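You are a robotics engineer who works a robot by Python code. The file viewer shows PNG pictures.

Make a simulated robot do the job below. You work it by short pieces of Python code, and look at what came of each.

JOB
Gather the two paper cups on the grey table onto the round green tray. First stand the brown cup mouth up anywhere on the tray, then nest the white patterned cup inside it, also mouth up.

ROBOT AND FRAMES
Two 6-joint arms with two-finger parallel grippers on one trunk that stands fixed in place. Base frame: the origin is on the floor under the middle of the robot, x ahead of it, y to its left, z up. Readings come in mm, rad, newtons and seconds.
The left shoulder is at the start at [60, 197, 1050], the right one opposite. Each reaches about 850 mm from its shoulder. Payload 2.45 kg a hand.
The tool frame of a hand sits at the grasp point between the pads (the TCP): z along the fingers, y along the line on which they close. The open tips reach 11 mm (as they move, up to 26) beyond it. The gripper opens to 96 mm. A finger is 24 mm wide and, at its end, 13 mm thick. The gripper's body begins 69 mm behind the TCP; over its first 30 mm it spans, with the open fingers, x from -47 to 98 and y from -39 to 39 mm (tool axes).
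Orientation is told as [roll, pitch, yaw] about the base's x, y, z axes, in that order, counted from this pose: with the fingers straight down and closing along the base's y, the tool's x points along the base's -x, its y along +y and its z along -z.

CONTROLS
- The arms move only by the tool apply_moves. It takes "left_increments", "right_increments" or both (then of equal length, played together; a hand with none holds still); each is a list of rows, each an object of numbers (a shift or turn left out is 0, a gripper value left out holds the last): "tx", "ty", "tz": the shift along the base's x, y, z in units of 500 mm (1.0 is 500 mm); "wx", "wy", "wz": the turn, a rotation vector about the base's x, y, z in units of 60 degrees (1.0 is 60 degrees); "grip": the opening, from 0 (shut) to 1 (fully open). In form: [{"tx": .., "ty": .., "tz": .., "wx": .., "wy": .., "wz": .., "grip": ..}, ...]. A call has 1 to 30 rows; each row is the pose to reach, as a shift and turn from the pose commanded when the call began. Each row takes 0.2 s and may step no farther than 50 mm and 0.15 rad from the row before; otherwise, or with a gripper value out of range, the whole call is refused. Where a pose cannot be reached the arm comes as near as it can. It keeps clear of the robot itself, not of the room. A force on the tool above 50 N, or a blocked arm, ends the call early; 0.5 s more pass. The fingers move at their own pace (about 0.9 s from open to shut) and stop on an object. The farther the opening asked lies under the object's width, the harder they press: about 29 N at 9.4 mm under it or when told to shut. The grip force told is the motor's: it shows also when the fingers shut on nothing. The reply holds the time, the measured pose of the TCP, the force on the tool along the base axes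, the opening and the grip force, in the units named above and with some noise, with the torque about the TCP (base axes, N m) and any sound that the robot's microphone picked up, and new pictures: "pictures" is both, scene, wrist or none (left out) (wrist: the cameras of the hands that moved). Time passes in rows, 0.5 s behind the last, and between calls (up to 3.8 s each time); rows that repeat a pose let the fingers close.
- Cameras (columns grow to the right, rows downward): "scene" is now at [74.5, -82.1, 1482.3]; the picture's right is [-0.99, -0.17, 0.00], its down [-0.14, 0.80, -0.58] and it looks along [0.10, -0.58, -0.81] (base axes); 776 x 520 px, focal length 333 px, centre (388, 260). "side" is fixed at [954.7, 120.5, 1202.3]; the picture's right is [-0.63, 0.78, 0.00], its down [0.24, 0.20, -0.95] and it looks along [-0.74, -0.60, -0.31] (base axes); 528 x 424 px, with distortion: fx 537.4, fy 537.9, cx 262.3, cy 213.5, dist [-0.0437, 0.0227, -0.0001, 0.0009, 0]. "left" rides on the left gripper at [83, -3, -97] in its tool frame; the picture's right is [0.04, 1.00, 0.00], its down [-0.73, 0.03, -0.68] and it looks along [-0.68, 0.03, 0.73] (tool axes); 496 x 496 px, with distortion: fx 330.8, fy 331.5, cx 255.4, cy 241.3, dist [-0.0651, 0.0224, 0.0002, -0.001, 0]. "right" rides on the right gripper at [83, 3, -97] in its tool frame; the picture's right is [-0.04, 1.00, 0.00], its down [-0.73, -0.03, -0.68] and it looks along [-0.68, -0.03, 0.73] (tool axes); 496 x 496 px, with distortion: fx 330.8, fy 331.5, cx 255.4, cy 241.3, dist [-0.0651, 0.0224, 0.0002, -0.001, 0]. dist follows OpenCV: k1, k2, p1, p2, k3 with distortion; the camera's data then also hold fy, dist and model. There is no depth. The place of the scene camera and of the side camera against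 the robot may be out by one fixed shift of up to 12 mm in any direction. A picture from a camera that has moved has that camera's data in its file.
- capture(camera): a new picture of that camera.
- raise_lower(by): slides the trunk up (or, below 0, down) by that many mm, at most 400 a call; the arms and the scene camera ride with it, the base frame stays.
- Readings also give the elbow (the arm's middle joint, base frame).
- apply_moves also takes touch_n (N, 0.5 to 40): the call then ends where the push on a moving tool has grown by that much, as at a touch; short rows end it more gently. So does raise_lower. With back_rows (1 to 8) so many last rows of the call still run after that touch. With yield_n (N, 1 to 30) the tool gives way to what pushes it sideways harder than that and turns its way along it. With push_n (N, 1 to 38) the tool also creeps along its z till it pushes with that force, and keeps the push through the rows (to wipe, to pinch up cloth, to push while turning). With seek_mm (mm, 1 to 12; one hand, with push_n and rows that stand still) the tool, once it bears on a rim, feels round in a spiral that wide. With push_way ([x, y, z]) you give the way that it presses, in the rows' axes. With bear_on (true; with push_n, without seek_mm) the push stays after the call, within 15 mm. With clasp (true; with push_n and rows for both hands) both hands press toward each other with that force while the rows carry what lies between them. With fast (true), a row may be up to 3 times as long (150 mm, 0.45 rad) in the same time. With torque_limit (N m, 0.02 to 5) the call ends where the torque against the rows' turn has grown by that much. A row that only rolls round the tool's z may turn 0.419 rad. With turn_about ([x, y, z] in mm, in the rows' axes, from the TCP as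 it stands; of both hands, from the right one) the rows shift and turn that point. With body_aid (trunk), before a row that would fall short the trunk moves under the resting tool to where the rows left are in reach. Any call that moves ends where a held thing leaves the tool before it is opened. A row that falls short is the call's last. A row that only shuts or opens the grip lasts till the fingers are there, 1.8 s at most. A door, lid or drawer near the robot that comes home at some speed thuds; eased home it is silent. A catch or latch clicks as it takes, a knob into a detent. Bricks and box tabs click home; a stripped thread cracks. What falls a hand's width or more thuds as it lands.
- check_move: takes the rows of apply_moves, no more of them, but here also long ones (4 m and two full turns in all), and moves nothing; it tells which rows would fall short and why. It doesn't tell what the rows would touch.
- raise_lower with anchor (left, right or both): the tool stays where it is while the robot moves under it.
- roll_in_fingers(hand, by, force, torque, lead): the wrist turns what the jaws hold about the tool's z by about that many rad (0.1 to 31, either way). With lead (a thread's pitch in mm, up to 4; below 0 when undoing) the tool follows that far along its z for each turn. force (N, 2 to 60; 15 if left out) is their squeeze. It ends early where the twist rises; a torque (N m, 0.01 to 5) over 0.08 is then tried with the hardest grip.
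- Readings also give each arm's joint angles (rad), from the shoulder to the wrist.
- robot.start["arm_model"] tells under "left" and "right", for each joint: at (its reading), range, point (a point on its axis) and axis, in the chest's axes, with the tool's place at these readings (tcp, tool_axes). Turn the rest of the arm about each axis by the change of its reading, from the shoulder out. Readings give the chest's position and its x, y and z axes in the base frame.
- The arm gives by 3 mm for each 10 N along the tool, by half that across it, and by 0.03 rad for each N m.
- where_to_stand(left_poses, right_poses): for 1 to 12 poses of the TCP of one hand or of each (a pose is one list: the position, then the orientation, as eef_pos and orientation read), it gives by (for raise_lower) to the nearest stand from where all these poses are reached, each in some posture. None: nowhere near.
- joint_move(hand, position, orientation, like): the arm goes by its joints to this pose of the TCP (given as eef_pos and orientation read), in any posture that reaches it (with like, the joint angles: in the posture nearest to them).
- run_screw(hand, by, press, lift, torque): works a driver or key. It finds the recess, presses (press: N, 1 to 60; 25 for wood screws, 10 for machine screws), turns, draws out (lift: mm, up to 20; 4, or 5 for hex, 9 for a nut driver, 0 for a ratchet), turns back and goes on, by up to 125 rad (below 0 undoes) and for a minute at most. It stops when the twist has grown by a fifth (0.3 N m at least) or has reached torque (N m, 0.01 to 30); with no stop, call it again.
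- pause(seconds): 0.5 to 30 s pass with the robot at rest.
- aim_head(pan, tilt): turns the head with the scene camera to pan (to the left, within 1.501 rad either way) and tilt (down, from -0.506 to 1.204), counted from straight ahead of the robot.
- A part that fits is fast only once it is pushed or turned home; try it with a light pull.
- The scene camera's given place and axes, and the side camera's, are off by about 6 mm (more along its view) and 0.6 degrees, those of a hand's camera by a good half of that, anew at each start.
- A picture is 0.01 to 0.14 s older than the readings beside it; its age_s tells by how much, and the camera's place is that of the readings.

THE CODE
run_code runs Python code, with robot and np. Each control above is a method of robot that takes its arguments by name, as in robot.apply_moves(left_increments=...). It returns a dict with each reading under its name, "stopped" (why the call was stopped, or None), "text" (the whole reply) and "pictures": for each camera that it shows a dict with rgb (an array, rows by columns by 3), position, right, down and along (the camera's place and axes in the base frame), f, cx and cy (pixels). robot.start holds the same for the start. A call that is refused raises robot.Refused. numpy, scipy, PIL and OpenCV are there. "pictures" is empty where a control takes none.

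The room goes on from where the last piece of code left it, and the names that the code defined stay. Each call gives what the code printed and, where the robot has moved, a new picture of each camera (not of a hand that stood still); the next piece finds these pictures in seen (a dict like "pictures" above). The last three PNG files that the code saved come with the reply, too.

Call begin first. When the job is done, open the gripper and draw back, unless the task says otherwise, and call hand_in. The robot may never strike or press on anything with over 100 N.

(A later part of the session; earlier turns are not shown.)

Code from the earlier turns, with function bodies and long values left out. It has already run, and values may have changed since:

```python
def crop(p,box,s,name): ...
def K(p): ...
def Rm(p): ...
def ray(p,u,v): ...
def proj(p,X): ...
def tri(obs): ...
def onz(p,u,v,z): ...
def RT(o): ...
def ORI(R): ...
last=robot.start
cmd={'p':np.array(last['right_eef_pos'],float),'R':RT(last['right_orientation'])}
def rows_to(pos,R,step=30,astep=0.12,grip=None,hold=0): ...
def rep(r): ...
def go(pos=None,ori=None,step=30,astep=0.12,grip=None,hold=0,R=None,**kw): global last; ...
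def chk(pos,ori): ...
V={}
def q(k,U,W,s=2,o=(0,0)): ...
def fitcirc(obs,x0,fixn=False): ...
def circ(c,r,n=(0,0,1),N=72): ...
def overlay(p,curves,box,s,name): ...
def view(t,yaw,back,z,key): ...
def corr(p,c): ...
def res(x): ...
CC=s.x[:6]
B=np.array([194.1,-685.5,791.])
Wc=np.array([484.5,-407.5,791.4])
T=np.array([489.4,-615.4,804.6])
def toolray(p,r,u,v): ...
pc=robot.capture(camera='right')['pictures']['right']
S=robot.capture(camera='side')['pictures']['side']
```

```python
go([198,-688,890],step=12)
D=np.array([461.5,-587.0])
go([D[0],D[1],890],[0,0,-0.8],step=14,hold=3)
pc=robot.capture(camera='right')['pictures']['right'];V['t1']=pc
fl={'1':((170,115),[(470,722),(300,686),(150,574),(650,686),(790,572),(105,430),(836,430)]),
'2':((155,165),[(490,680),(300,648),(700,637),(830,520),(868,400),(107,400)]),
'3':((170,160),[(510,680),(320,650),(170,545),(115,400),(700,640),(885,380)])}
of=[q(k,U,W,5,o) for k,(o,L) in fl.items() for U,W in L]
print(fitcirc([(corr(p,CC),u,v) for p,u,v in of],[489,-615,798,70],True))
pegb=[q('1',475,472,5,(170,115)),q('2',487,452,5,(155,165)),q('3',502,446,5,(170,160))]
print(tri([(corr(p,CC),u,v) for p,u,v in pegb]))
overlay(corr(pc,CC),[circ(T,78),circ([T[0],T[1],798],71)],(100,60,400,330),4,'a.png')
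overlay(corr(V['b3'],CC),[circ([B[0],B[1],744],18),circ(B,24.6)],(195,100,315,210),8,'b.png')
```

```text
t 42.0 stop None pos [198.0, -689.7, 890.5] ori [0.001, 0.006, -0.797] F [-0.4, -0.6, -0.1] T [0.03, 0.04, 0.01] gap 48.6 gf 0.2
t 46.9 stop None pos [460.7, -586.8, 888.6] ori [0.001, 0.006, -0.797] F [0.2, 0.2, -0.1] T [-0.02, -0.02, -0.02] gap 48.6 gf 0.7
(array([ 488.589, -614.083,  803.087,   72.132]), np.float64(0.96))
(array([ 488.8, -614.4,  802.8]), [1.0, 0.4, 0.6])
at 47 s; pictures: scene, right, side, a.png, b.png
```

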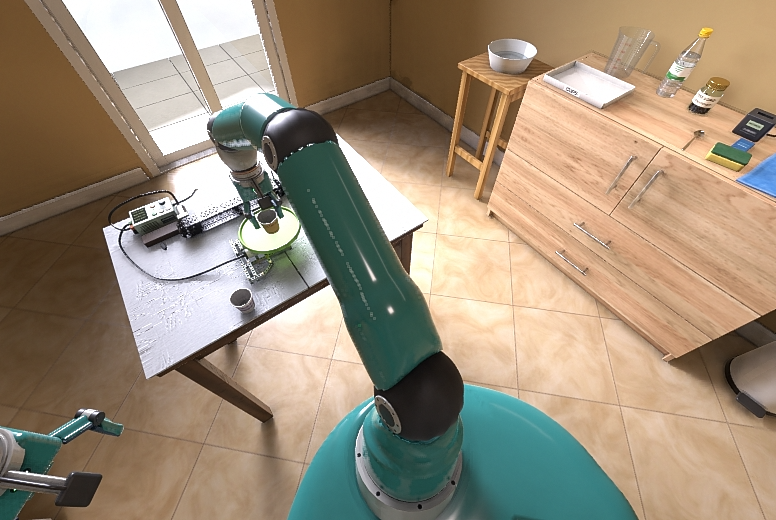

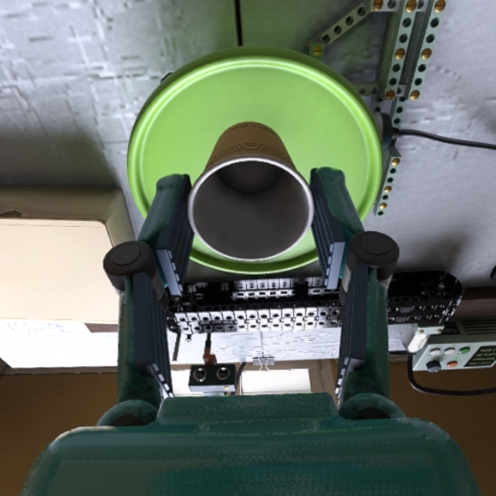

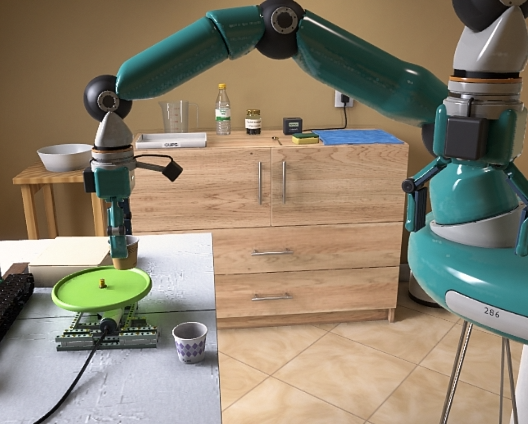

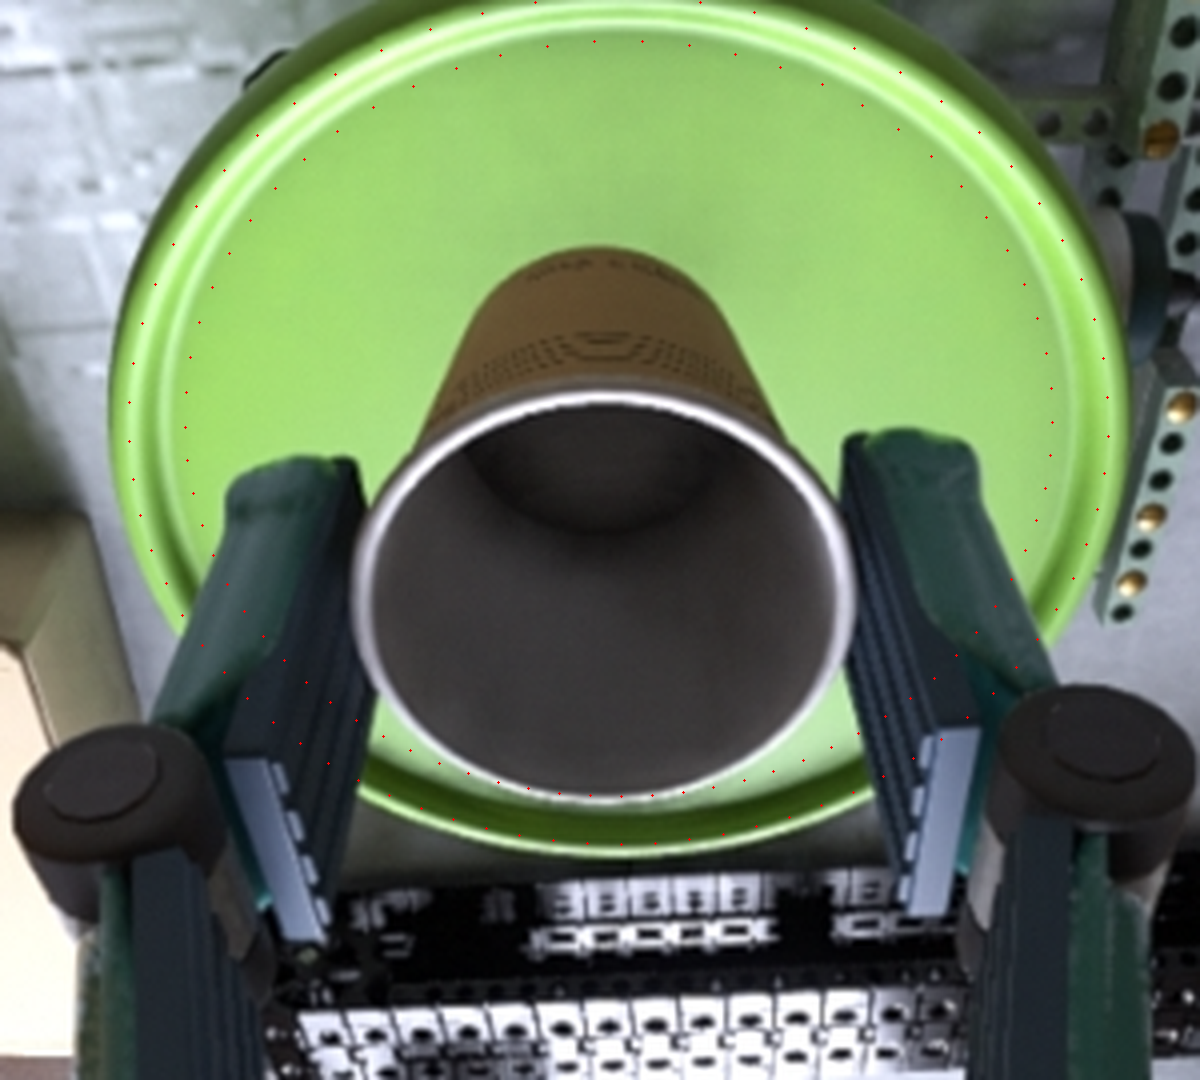

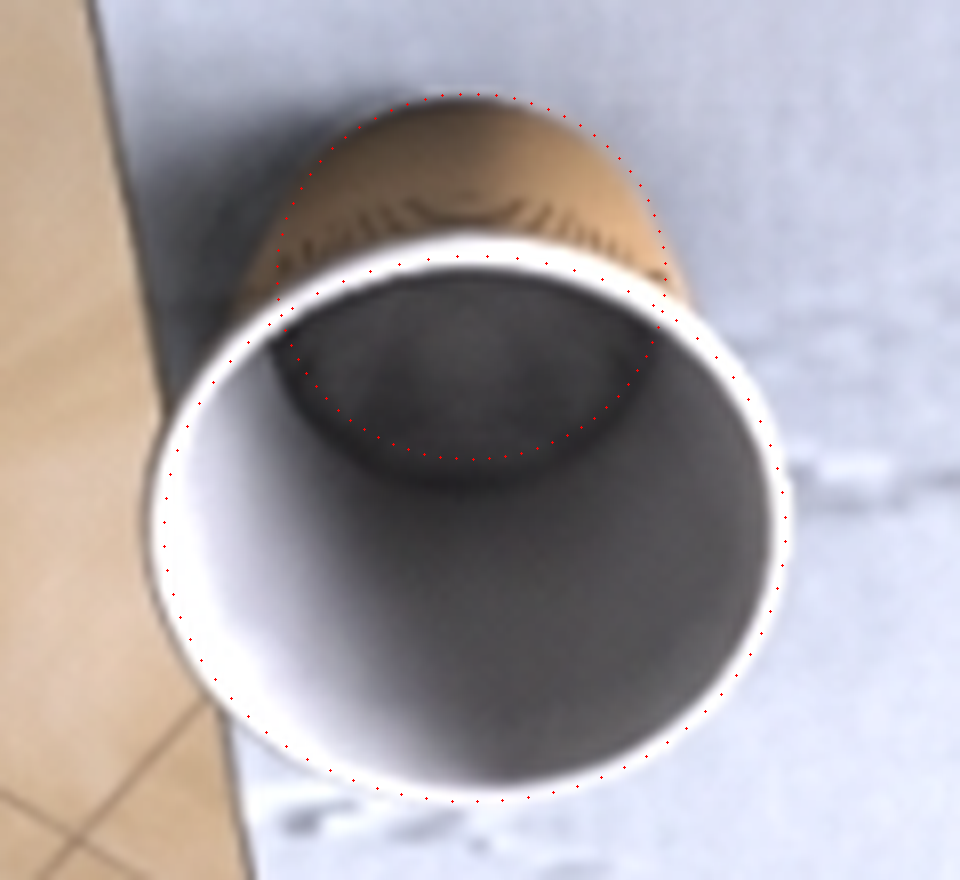

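```python
def rimrows(p,c0=246,c1=256):
    g=p['rgb'][:,c0:c1].astype(float).min(2).mean(1)
    out=[]
    for a,b in ((145,185),(240,280)):
        i=a+np.argmax(g[a:b]);w=np.clip(g[i-2:i+3]-g[i-2:i+3].min(),0,None);out.append(round(float((w*np.arange(i-2,i+3)).sum()/w.sum()),2))
    return out
print(rimrows(pc))
go([D[0],D[1],862],step=5,hold=2);p0=robot.capture(camera='right')['pictures']['right'];r0=rimrows(p0);print(r0)
for z in (859.5,857.5,856,854.5,853,851.5):
    go([D[0],D[1],z],step=1,hold=1);pc=robot.capture(camera='right')['pictures']['right'];r1=rimrows(pc);print(z,r1)
    if r1[0]-r0[0]>0.8 or last['stopped']:break
S=robot.capture(camera='side')['pictures']['side']
crop(pc,(120,60,380,300),4,'a.png');crop(S,(40,200,180,330),7,'c.png')
```

```text
[158.68, 259.74]
t 48.6 stop None pos [462.1, -588.8, 860.3] ori [0.0, 0.005, -0.797] F [0.0, -0.4, 0.8] T [-0.01, 0.02, -0.04] gap 48.6 gf 0.5
[158.66, 260.6]
t 49.6 stop None pos [461.0, -588.1, 859.4] ori [0.0, 0.005, -0.797] F [-0.2, -0.5, 0.0] T [0.0, -0.03, -0.04] gap 48.6 gf 0.6
859.5 [158.66, 260.6]
t 50.2 stop None pos [461.0, -586.6, 857.6] ori [0.002, 0.006, -0.797] F [-0.3, -0.3, 0.5] T [0.0, -0.01, -0.02] gap 48.6 gf 0.8
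857.5 [158.66, 260.6]
t 50.9 stop None pos [461.5, -587.5, 854.9] ori [0.0, 0.005, -0.796] F [-0.8, 0.4, 1.2] T [0.01, -0.01, -0.02] gap 48.6 gf 0.9
856 [158.66, 260.59]
t 51.7 stop None pos [461.4, -586.7, 854.4] ori [0.0, 0.004, -0.797] F [0.2, 0.1, 0.4] T [0.01, 0.01, 0.02] gap 48.6 gf 0.3
854.5 [158.66, 260.59]
t 52.4 stop None pos [460.3, -587.3, 854.0] ori [0.0, 0.005, -0.795] F [-0.1, 0.3, 0.0] T [0.04, 0.01, -0.02] gap 48.6 gf 0.9
853 [158.66, 260.59]
t 53.1 stop None pos [461.8, -586.4, 852.8] ori [0.0, 0.005, -0.797] F [-0.7, 0.1, 0.1] T [-0.01, 0.04, 0.0] gap 48.6 gf 0.9
851.5 [158.62, 279.86]
at 53 s; pictures: scene, right, side, a.png, c.png
```

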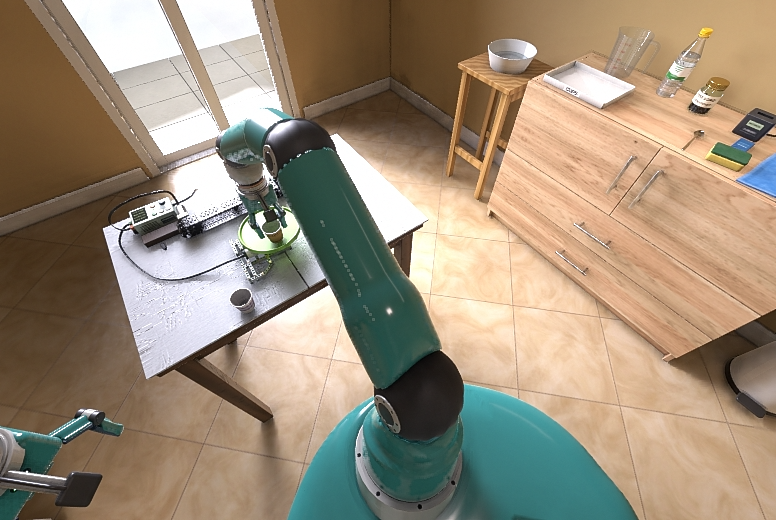

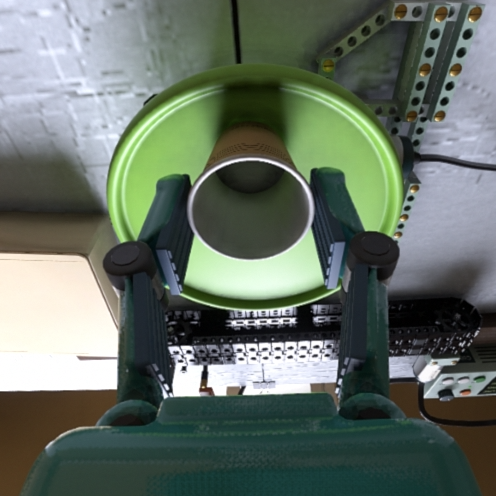

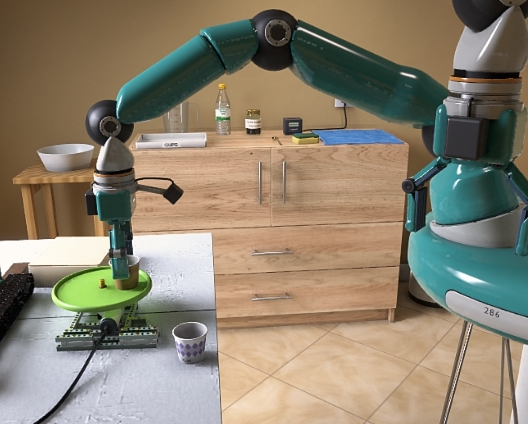

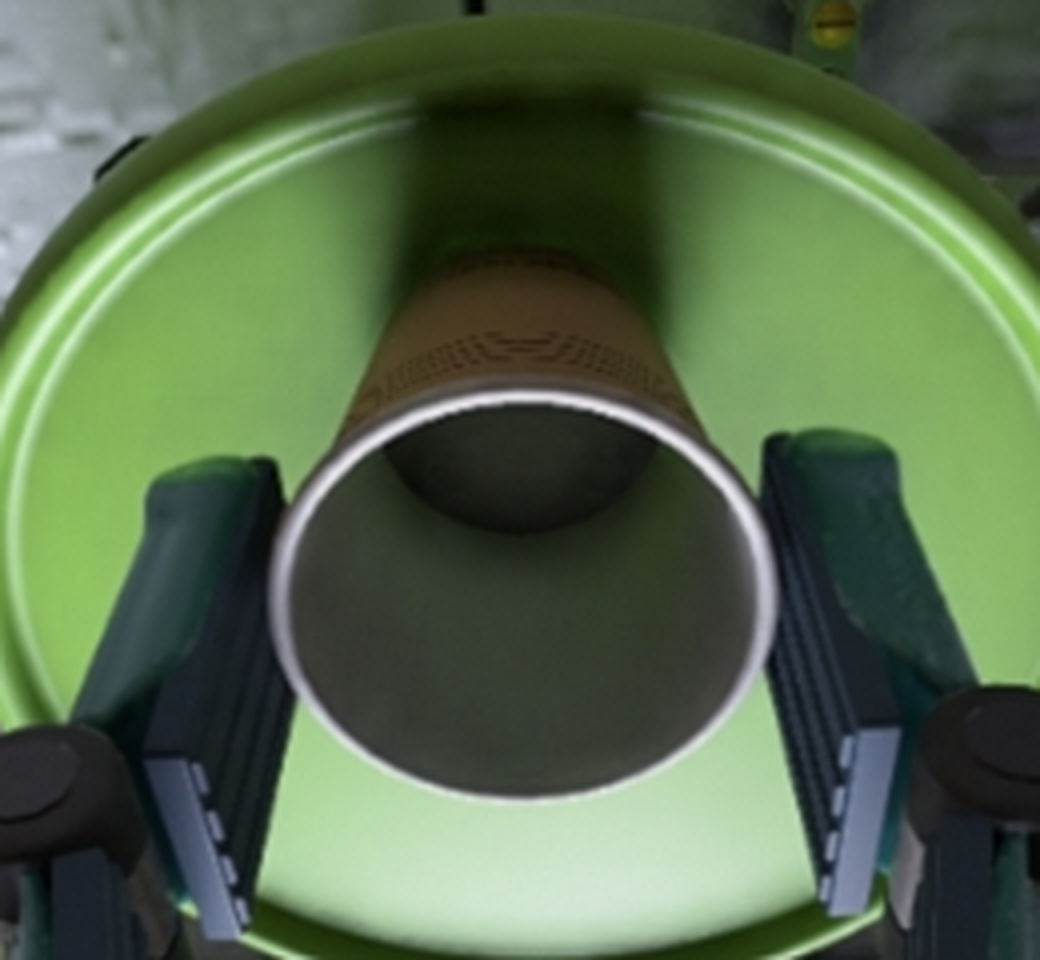

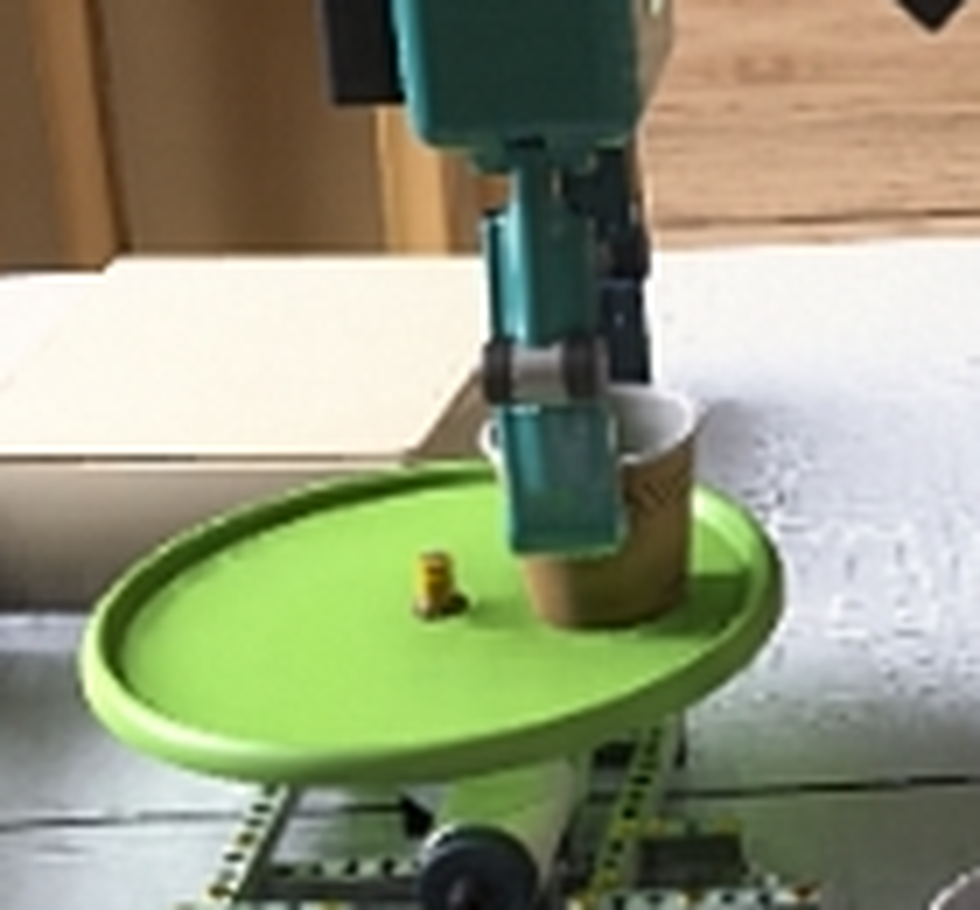

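```python
pp=robot.pause(seconds=1.0);print(pp['right_eef_pos'],pp.get('right_mean force'))
for z in (850,848.5):
    go([D[0],D[1],z],step=1,hold=4);pc2=robot.capture(camera='right')['pictures']['right'];r1=rimrows(pc2);print(z,r1,last.get('right_mean force'))
    if abs(r1[0]-r0[0])>0.5 or last['stopped'] or last['right_mean force'][2]>0.8:break
S=robot.capture(camera='side')['pictures']['side']
crop(pc2,(120,60,380,300),4,'a.png');crop(S,(40,200,180,330),7,'c.png')
```

```text
[461.7, -586.3, 852.7] [-0.1, -0.11, 0.16]
t 55.4 stop None pos [460.8, -587.4, 849.7] ori [0.0, 0.006, -0.796] F [-1.0, 0.1, 0.6] T [0.01, 0.04, 0.01] gap 48.6 gf 0.9
850 [158.49, 262.46] [0.17, -0.15, 0.35]
t 56.7 stop None pos [462.0, -588.4, 847.6] ori [0.0, 0.006, -0.796] F [-0.4, -0.2, 0.0] T [0.01, 0.0, -0.01] gap 48.6 gf 0.4
848.5 [162.83, 266.66] [0.23, -0.08, -0.02]
at 57 s; pictures: scene, right, side, a.png, c.png
```

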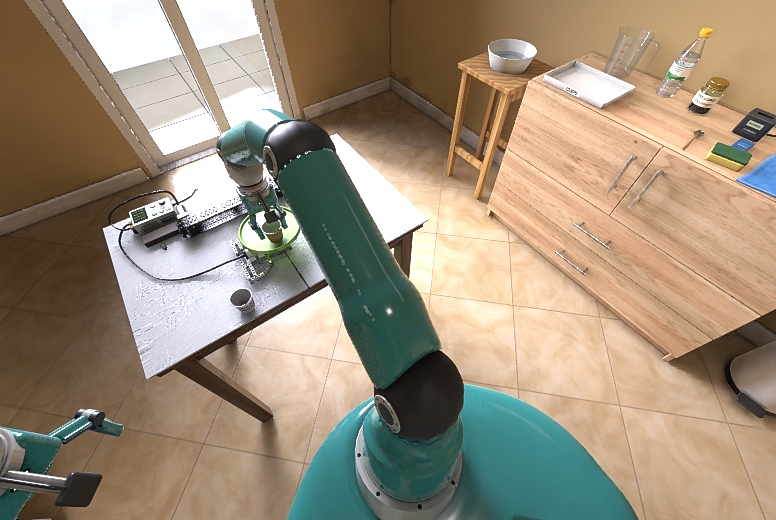

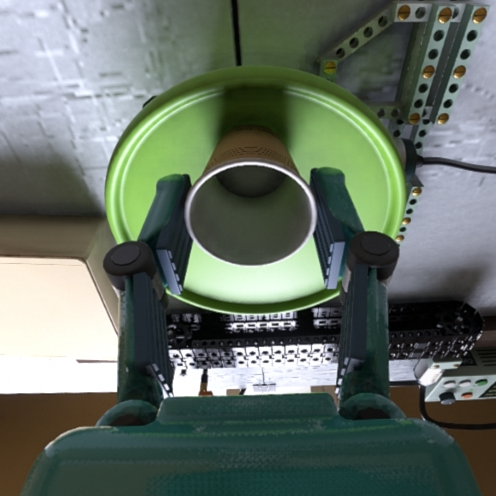

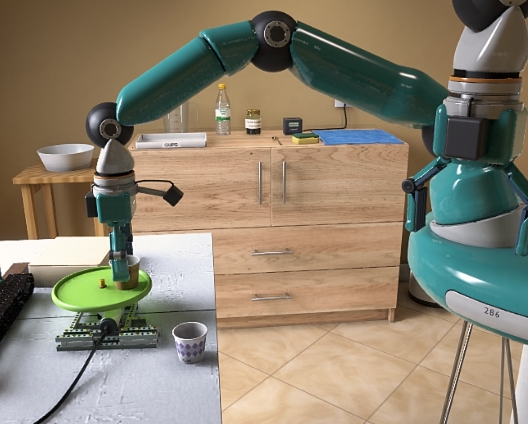

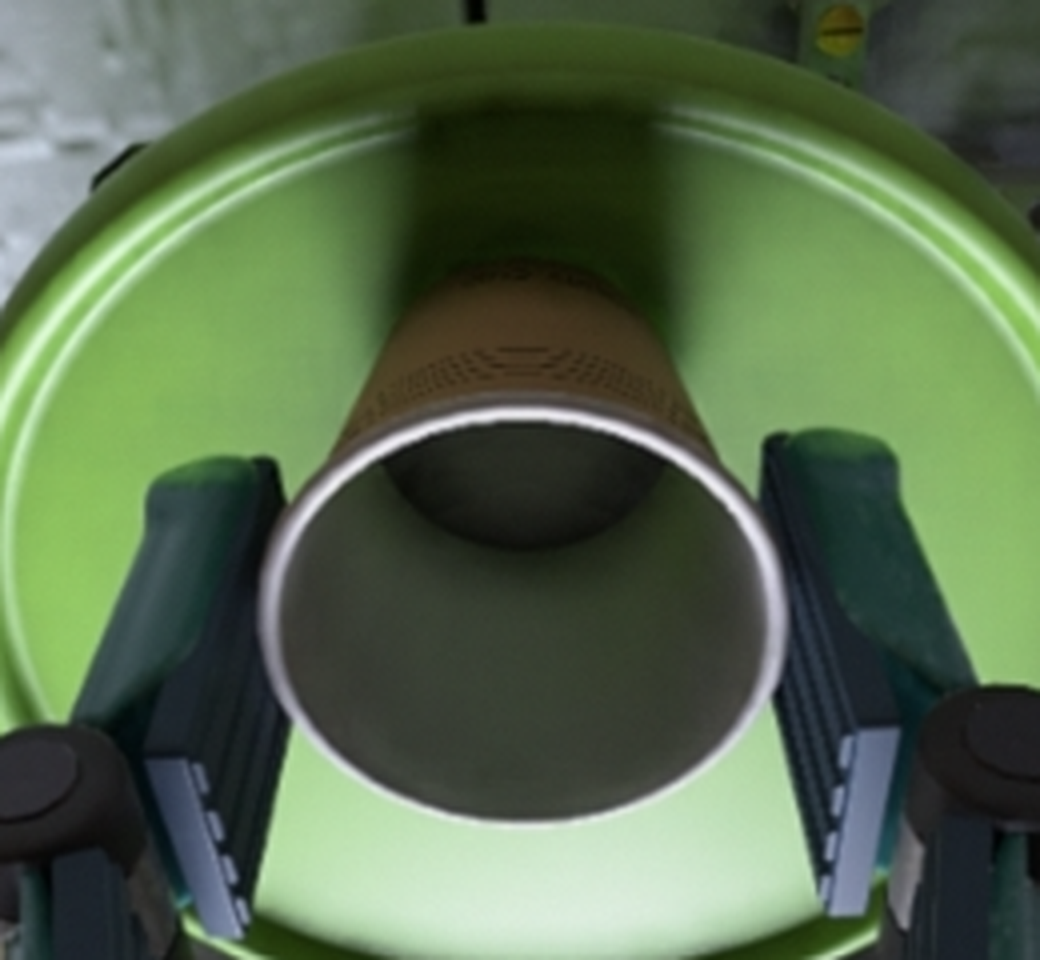

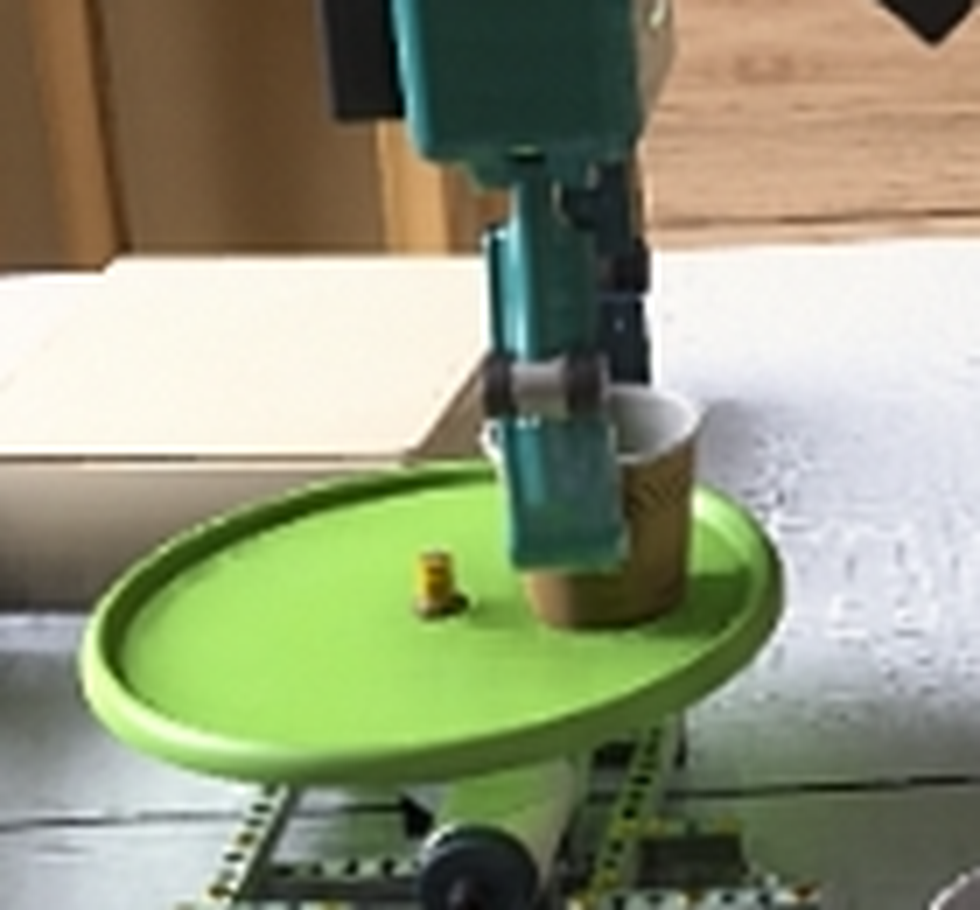

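```python
go(grip=56/96,hold=2);go(grip=72/96,hold=2)
V['n0']=robot.capture(camera='right')['pictures']['right']
go([D[0],D[1],915],step=10,hold=3)
V['n1']=robot.capture(camera='right')['pictures']['right']
view([D[0],D[1]],-1.7,20,920,'n2')
crop(V['n0'],(155,100,355,300),5,'a.png');crop(V['n1'],(155,50,355,250),5,'b.png');crop(V['n2'],(155,80,355,280),5,'c.png')
```

```text
t 57.7 stop None pos [461.5, -588.5, 847.9] ori [-0.006, -0.002, -0.796] F [-0.5, -0.3, -0.4] T [0.0, -0.03, 0.02] gap 55.6 gf 0.1
t 59.1 stop None pos [462.1, -588.6, 847.1] ori [-0.006, 0.0, -0.794] F [-0.1, 0.3, 0.5] T [0.01, 0.05, 0.03] gap 71.7 gf 0.1
t 61.2 stop None pos [462.5, -588.9, 912.9] ori [-0.005, -0.002, -0.797] F [-0.2, 0.3, 0.4] T [-0.01, 0.0, -0.01] gap 71.7 gf 0.1
t 63.5 stop None pos [464.9, -566.8, 921.1] ori [0.003, -0.002, -1.702] F [0.5, -1.3, 0.7] T [0.02, -0.02, -0.02] gap 71.7 gf 0.0
at 64 s; pictures: scene, right, side, a.png, b.png, c.png
```

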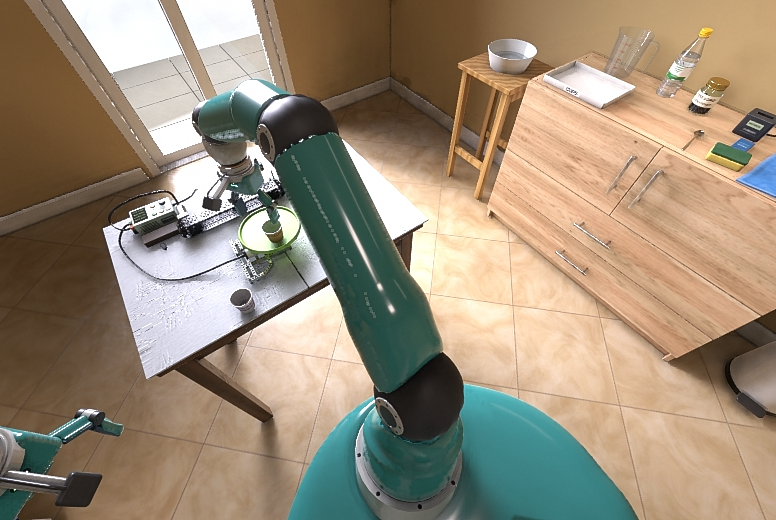

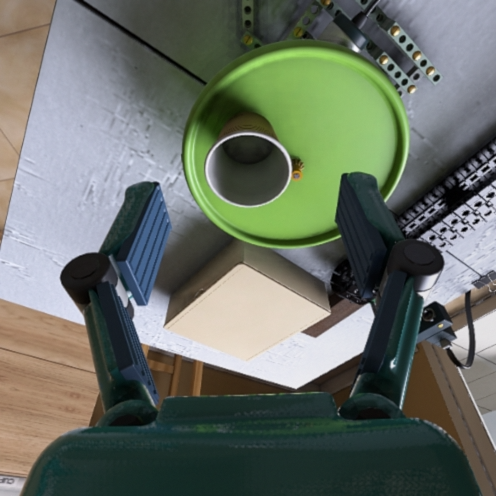

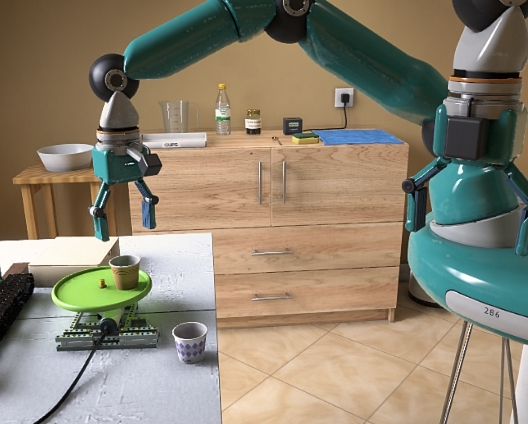

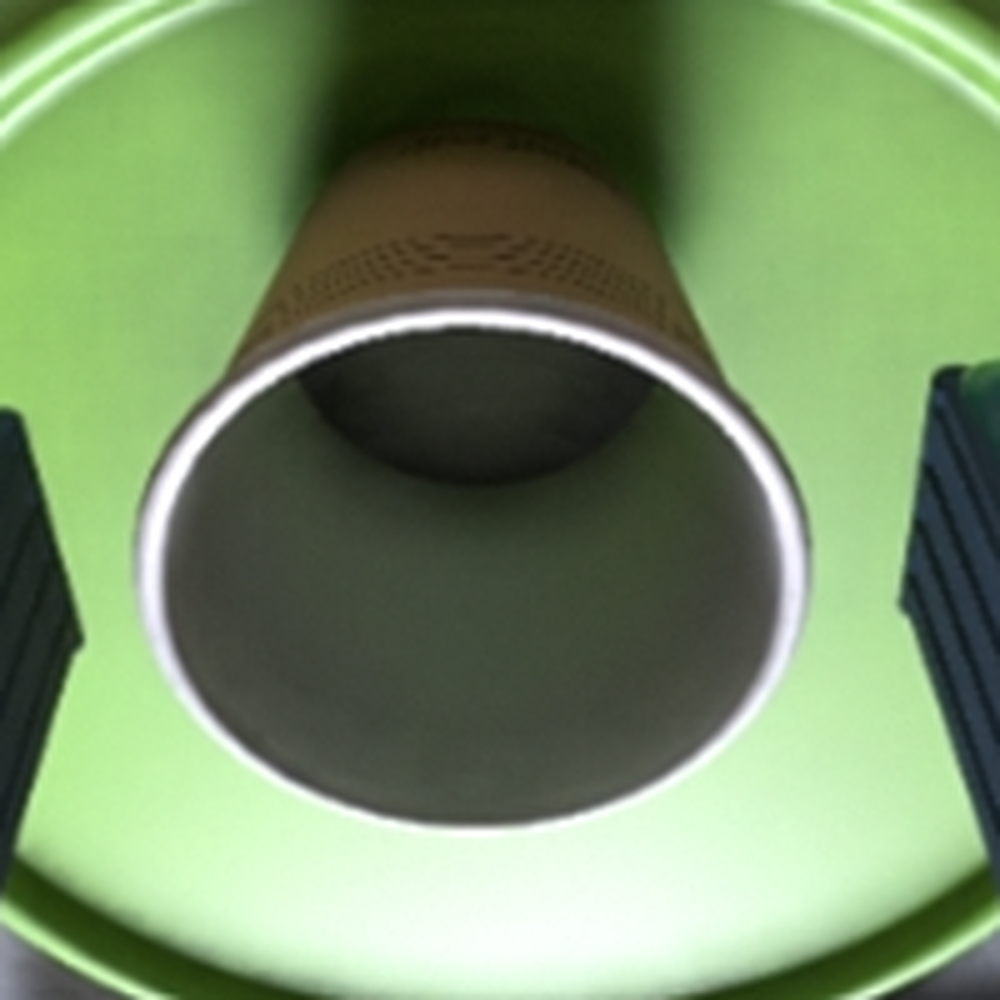

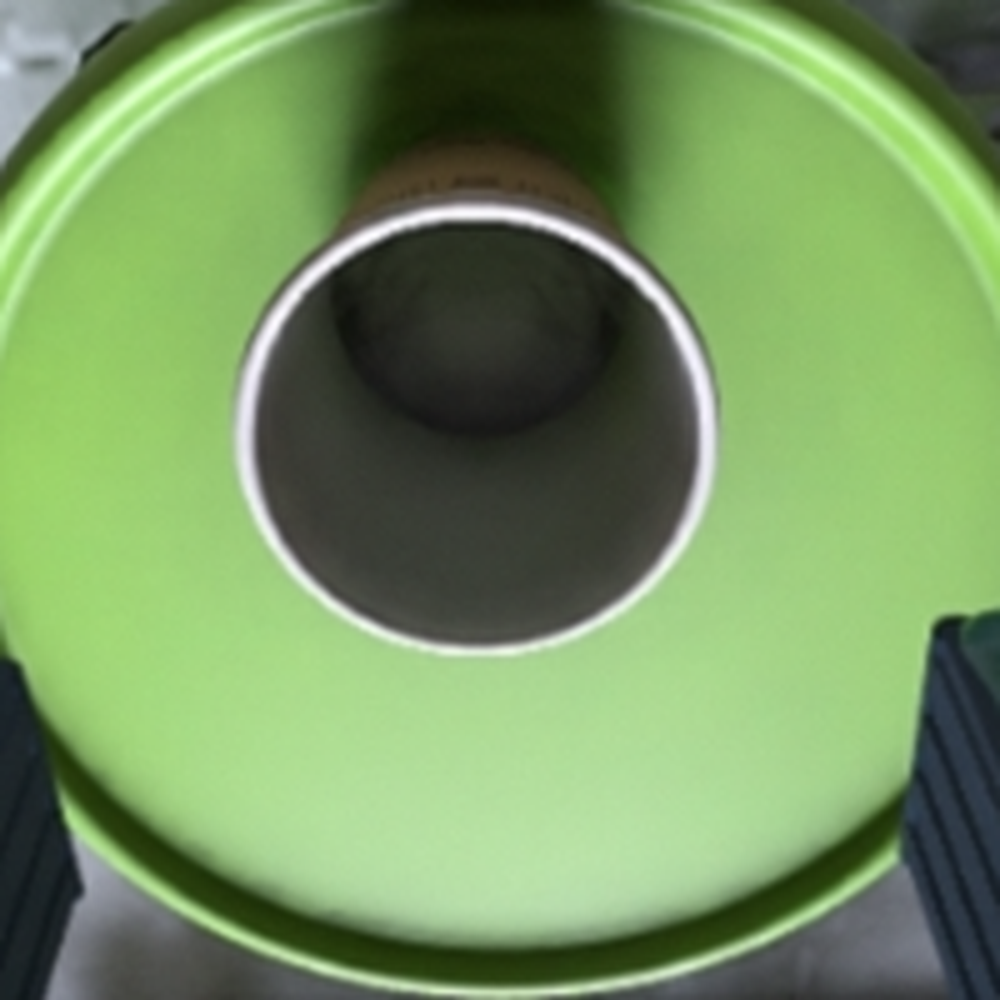

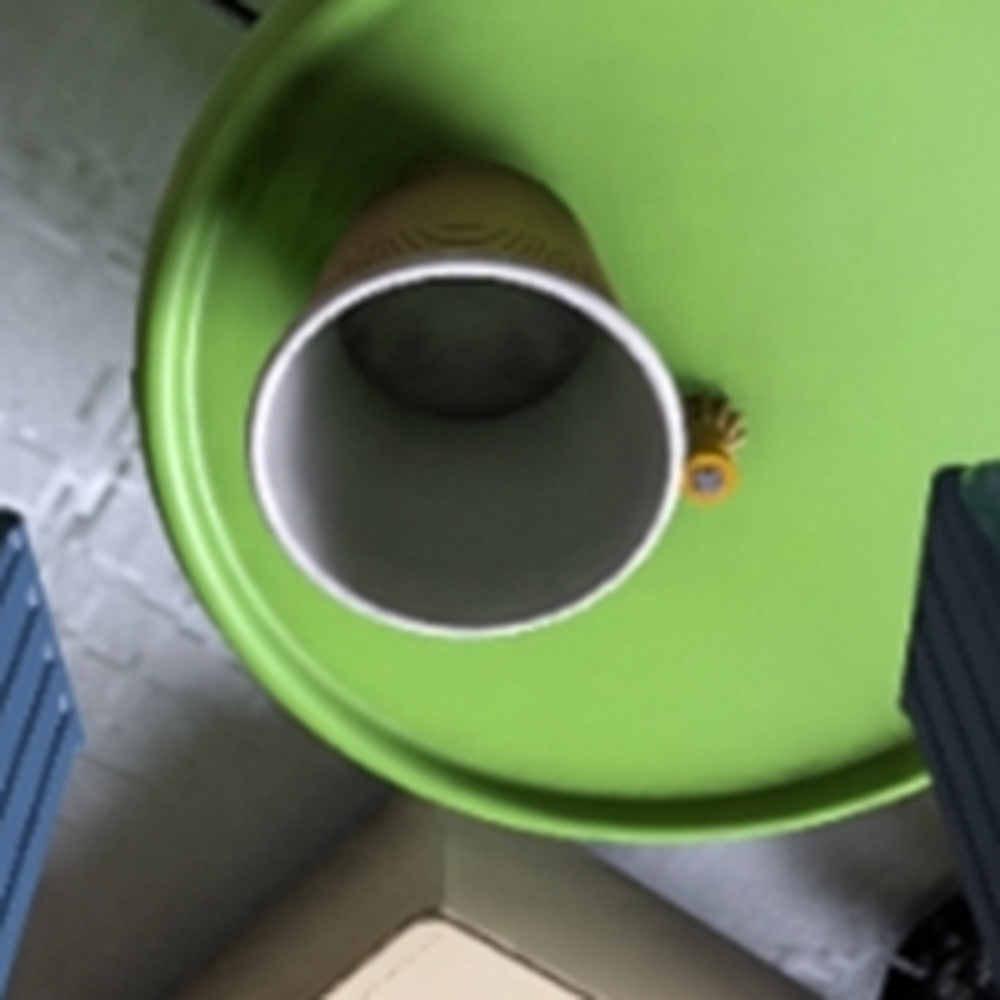

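```python
pn={'n0':((155,100),[(470,317),(260,368),(150,565),(245,757),(478,826),(710,750),(795,560),(685,375)]),
'n1':((155,50),[(476,211),(320,262),(246,430),(315,595),(482,651),(645,587),(708,425),(635,262)]),
'n2':((155,80),[(467,268),(330,310),(257,450),(322,585),(472,634),(615,580),(678,445),(605,312)])}
on=[q(k,U,W,5,o) for k,(o,L) in pn.items() for U,W in L]
bx,e=fitcirc([(corr(p,CC),u,v) for p,u,v in on],[461,-587,846,24.6],True);print(bx,e)
B2=bx[:3]
go([Wc[0],Wc[1],920],[0,0,-0.8],step=25)
go([Wc[0],Wc[1],850],step=15,hold=2)
V['w4']=robot.capture(camera='right')['pictures']['right']
go([Wc[0],Wc[1],806],step=8,hold=3)
V['w5']=robot.capture(camera='right')['pictures']['right']
overlay(corr(V['w4'],CC),[circ(Wc,24.5)],(155,50,355,250),5,'a.png')
overlay(corr(V['w5'],CC),[circ(Wc,24.5)],(120,110,380,330),4,'b.png')
```

```text
[ 461.073 -587.422  844.662   24.801] 0.52
t 65.6 stop None pos [485.0, -407.7, 920.3] ori [-0.002, -0.002, -0.795] F [0.7, 0.0, 0.0] T [0.0, -0.01, -0.01] gap 71.7 gf 0.1
t 67.0 stop None pos [483.7, -408.4, 851.2] ori [0.0, 0.001, -0.8] F [-0.1, 1.0, -1.1] T [-0.01, 0.01, 0.01] gap 71.7 gf 0.1
t 68.9 stop None pos [485.0, -409.8, 805.3] ori [0.0, 0.001, -0.8] F [0.0, -0.2, 0.5] T [0.03, 0.03, 0.0] gap 71.7 gf 0.0
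at 69 s; pictures: scene, right, side, a.png, b.png
```

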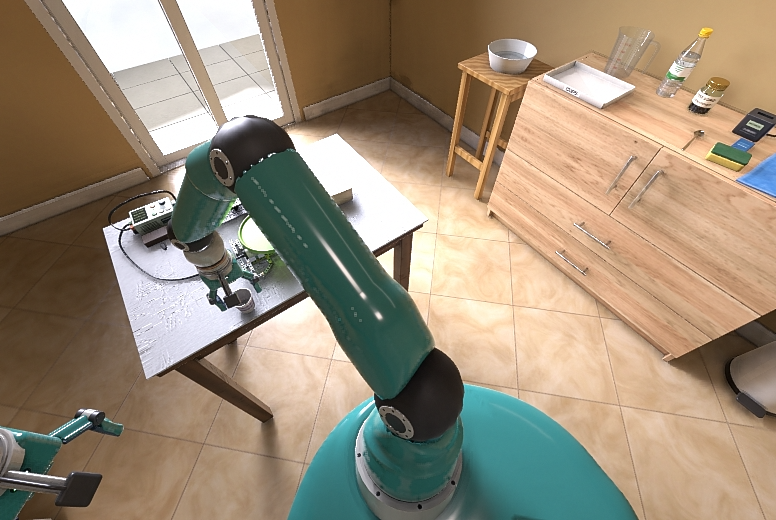

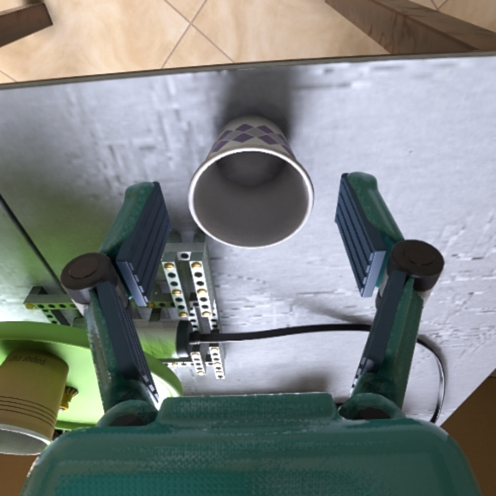

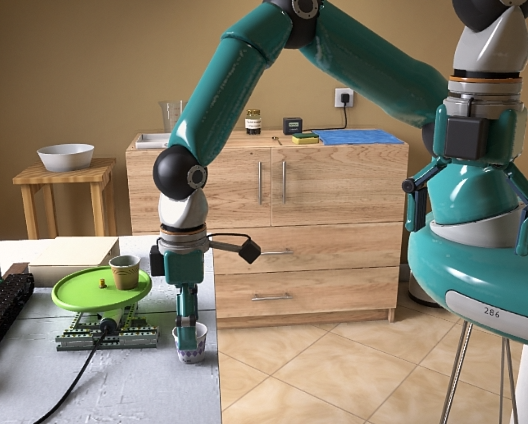

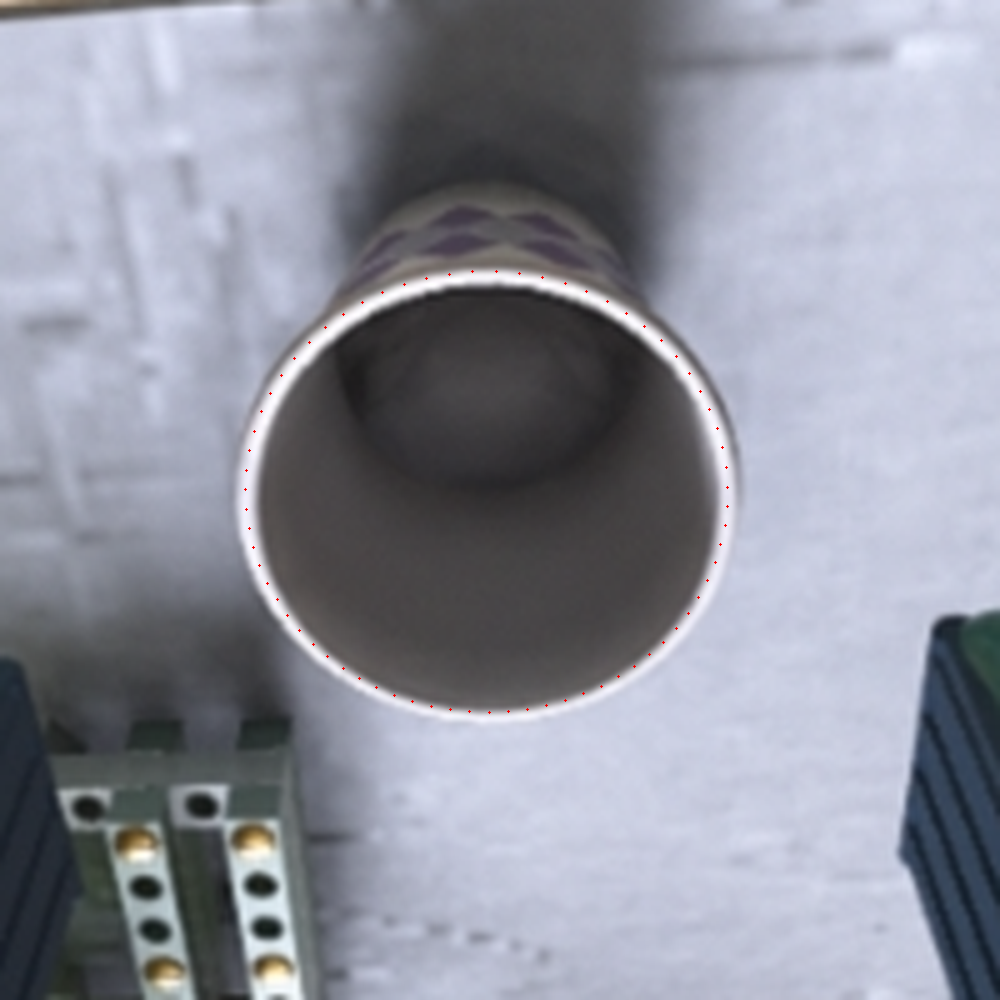

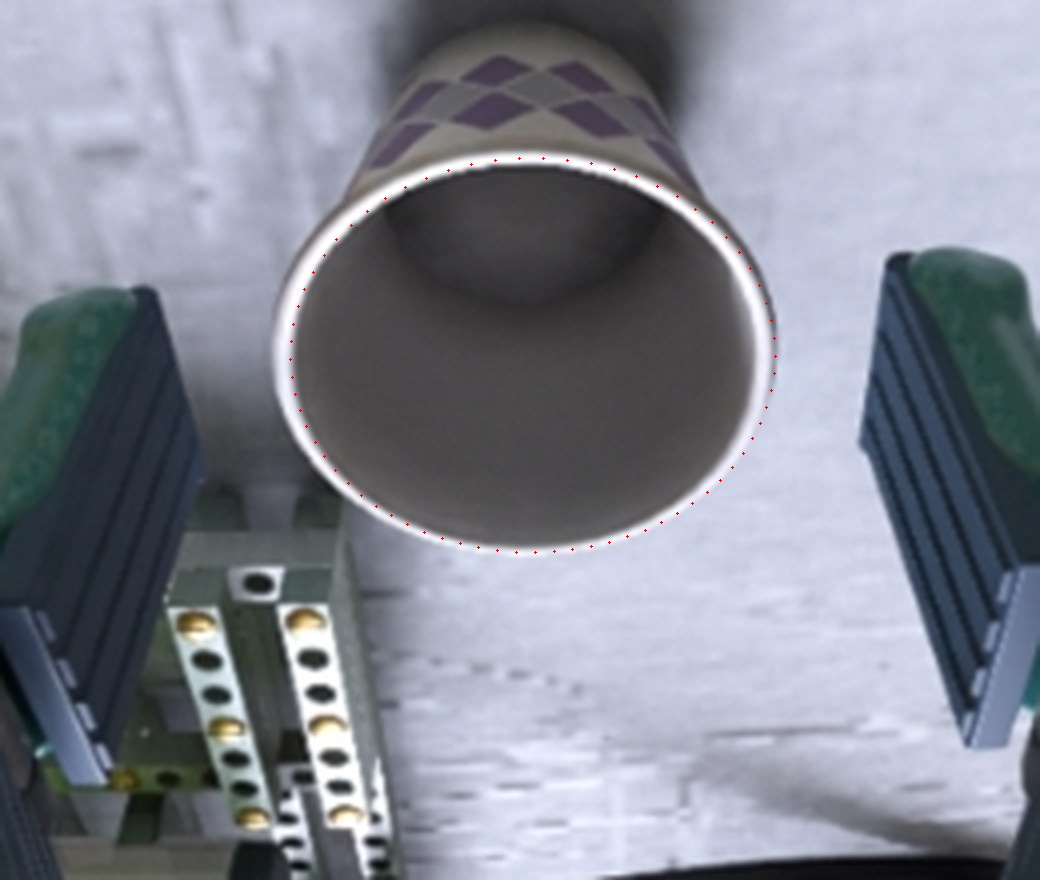

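```python
go([Wc[0]-0.7,Wc[1]+0.7,806],grip=57/96,hold=3)
go(grip=48.7/96,hold=5)
V['wg']=robot.capture(camera='right')['pictures']['right'];wgpose=(last['right_eef_pos'],last['right_orientation'])
go(cmd['p']+[0,0,15],step=4,hold=3)
pc=robot.capture(camera='right')['pictures']['right'];S=robot.capture(camera='side')['pictures']['side']
crop(V['wg'],(120,110,380,330),4,'a.png');crop(pc,(120,110,380,330),4,'b.png');crop(S,(140,280,240,380),8,'c.png')
```

```text
t 70.3 stop None pos [484.6, -408.6, 805.5] ori [-0.001, 0.001, -0.8] F [-0.1, -1.1, 0.1] T [0.01, 0.02, 0.02] gap 56.6 gf 0.1
t 72.1 stop None pos [484.5, -408.8, 805.9] ori [-0.001, 0.003, -0.8] F [-0.5, 0.1, -0.6] T [0.01, 0.02, -0.01] gap 46.8 gf 2.2
t 74.2 stop None pos [483.7, -409.1, 821.3] ori [-0.001, 0.003, -0.8] F [0.6, 0.1, 0.3] T [0.01, -0.01, 0.03] gap 48.9 gf 2.1
at 74 s; pictures: scene, right, side, a.png, b.png, c.png
```

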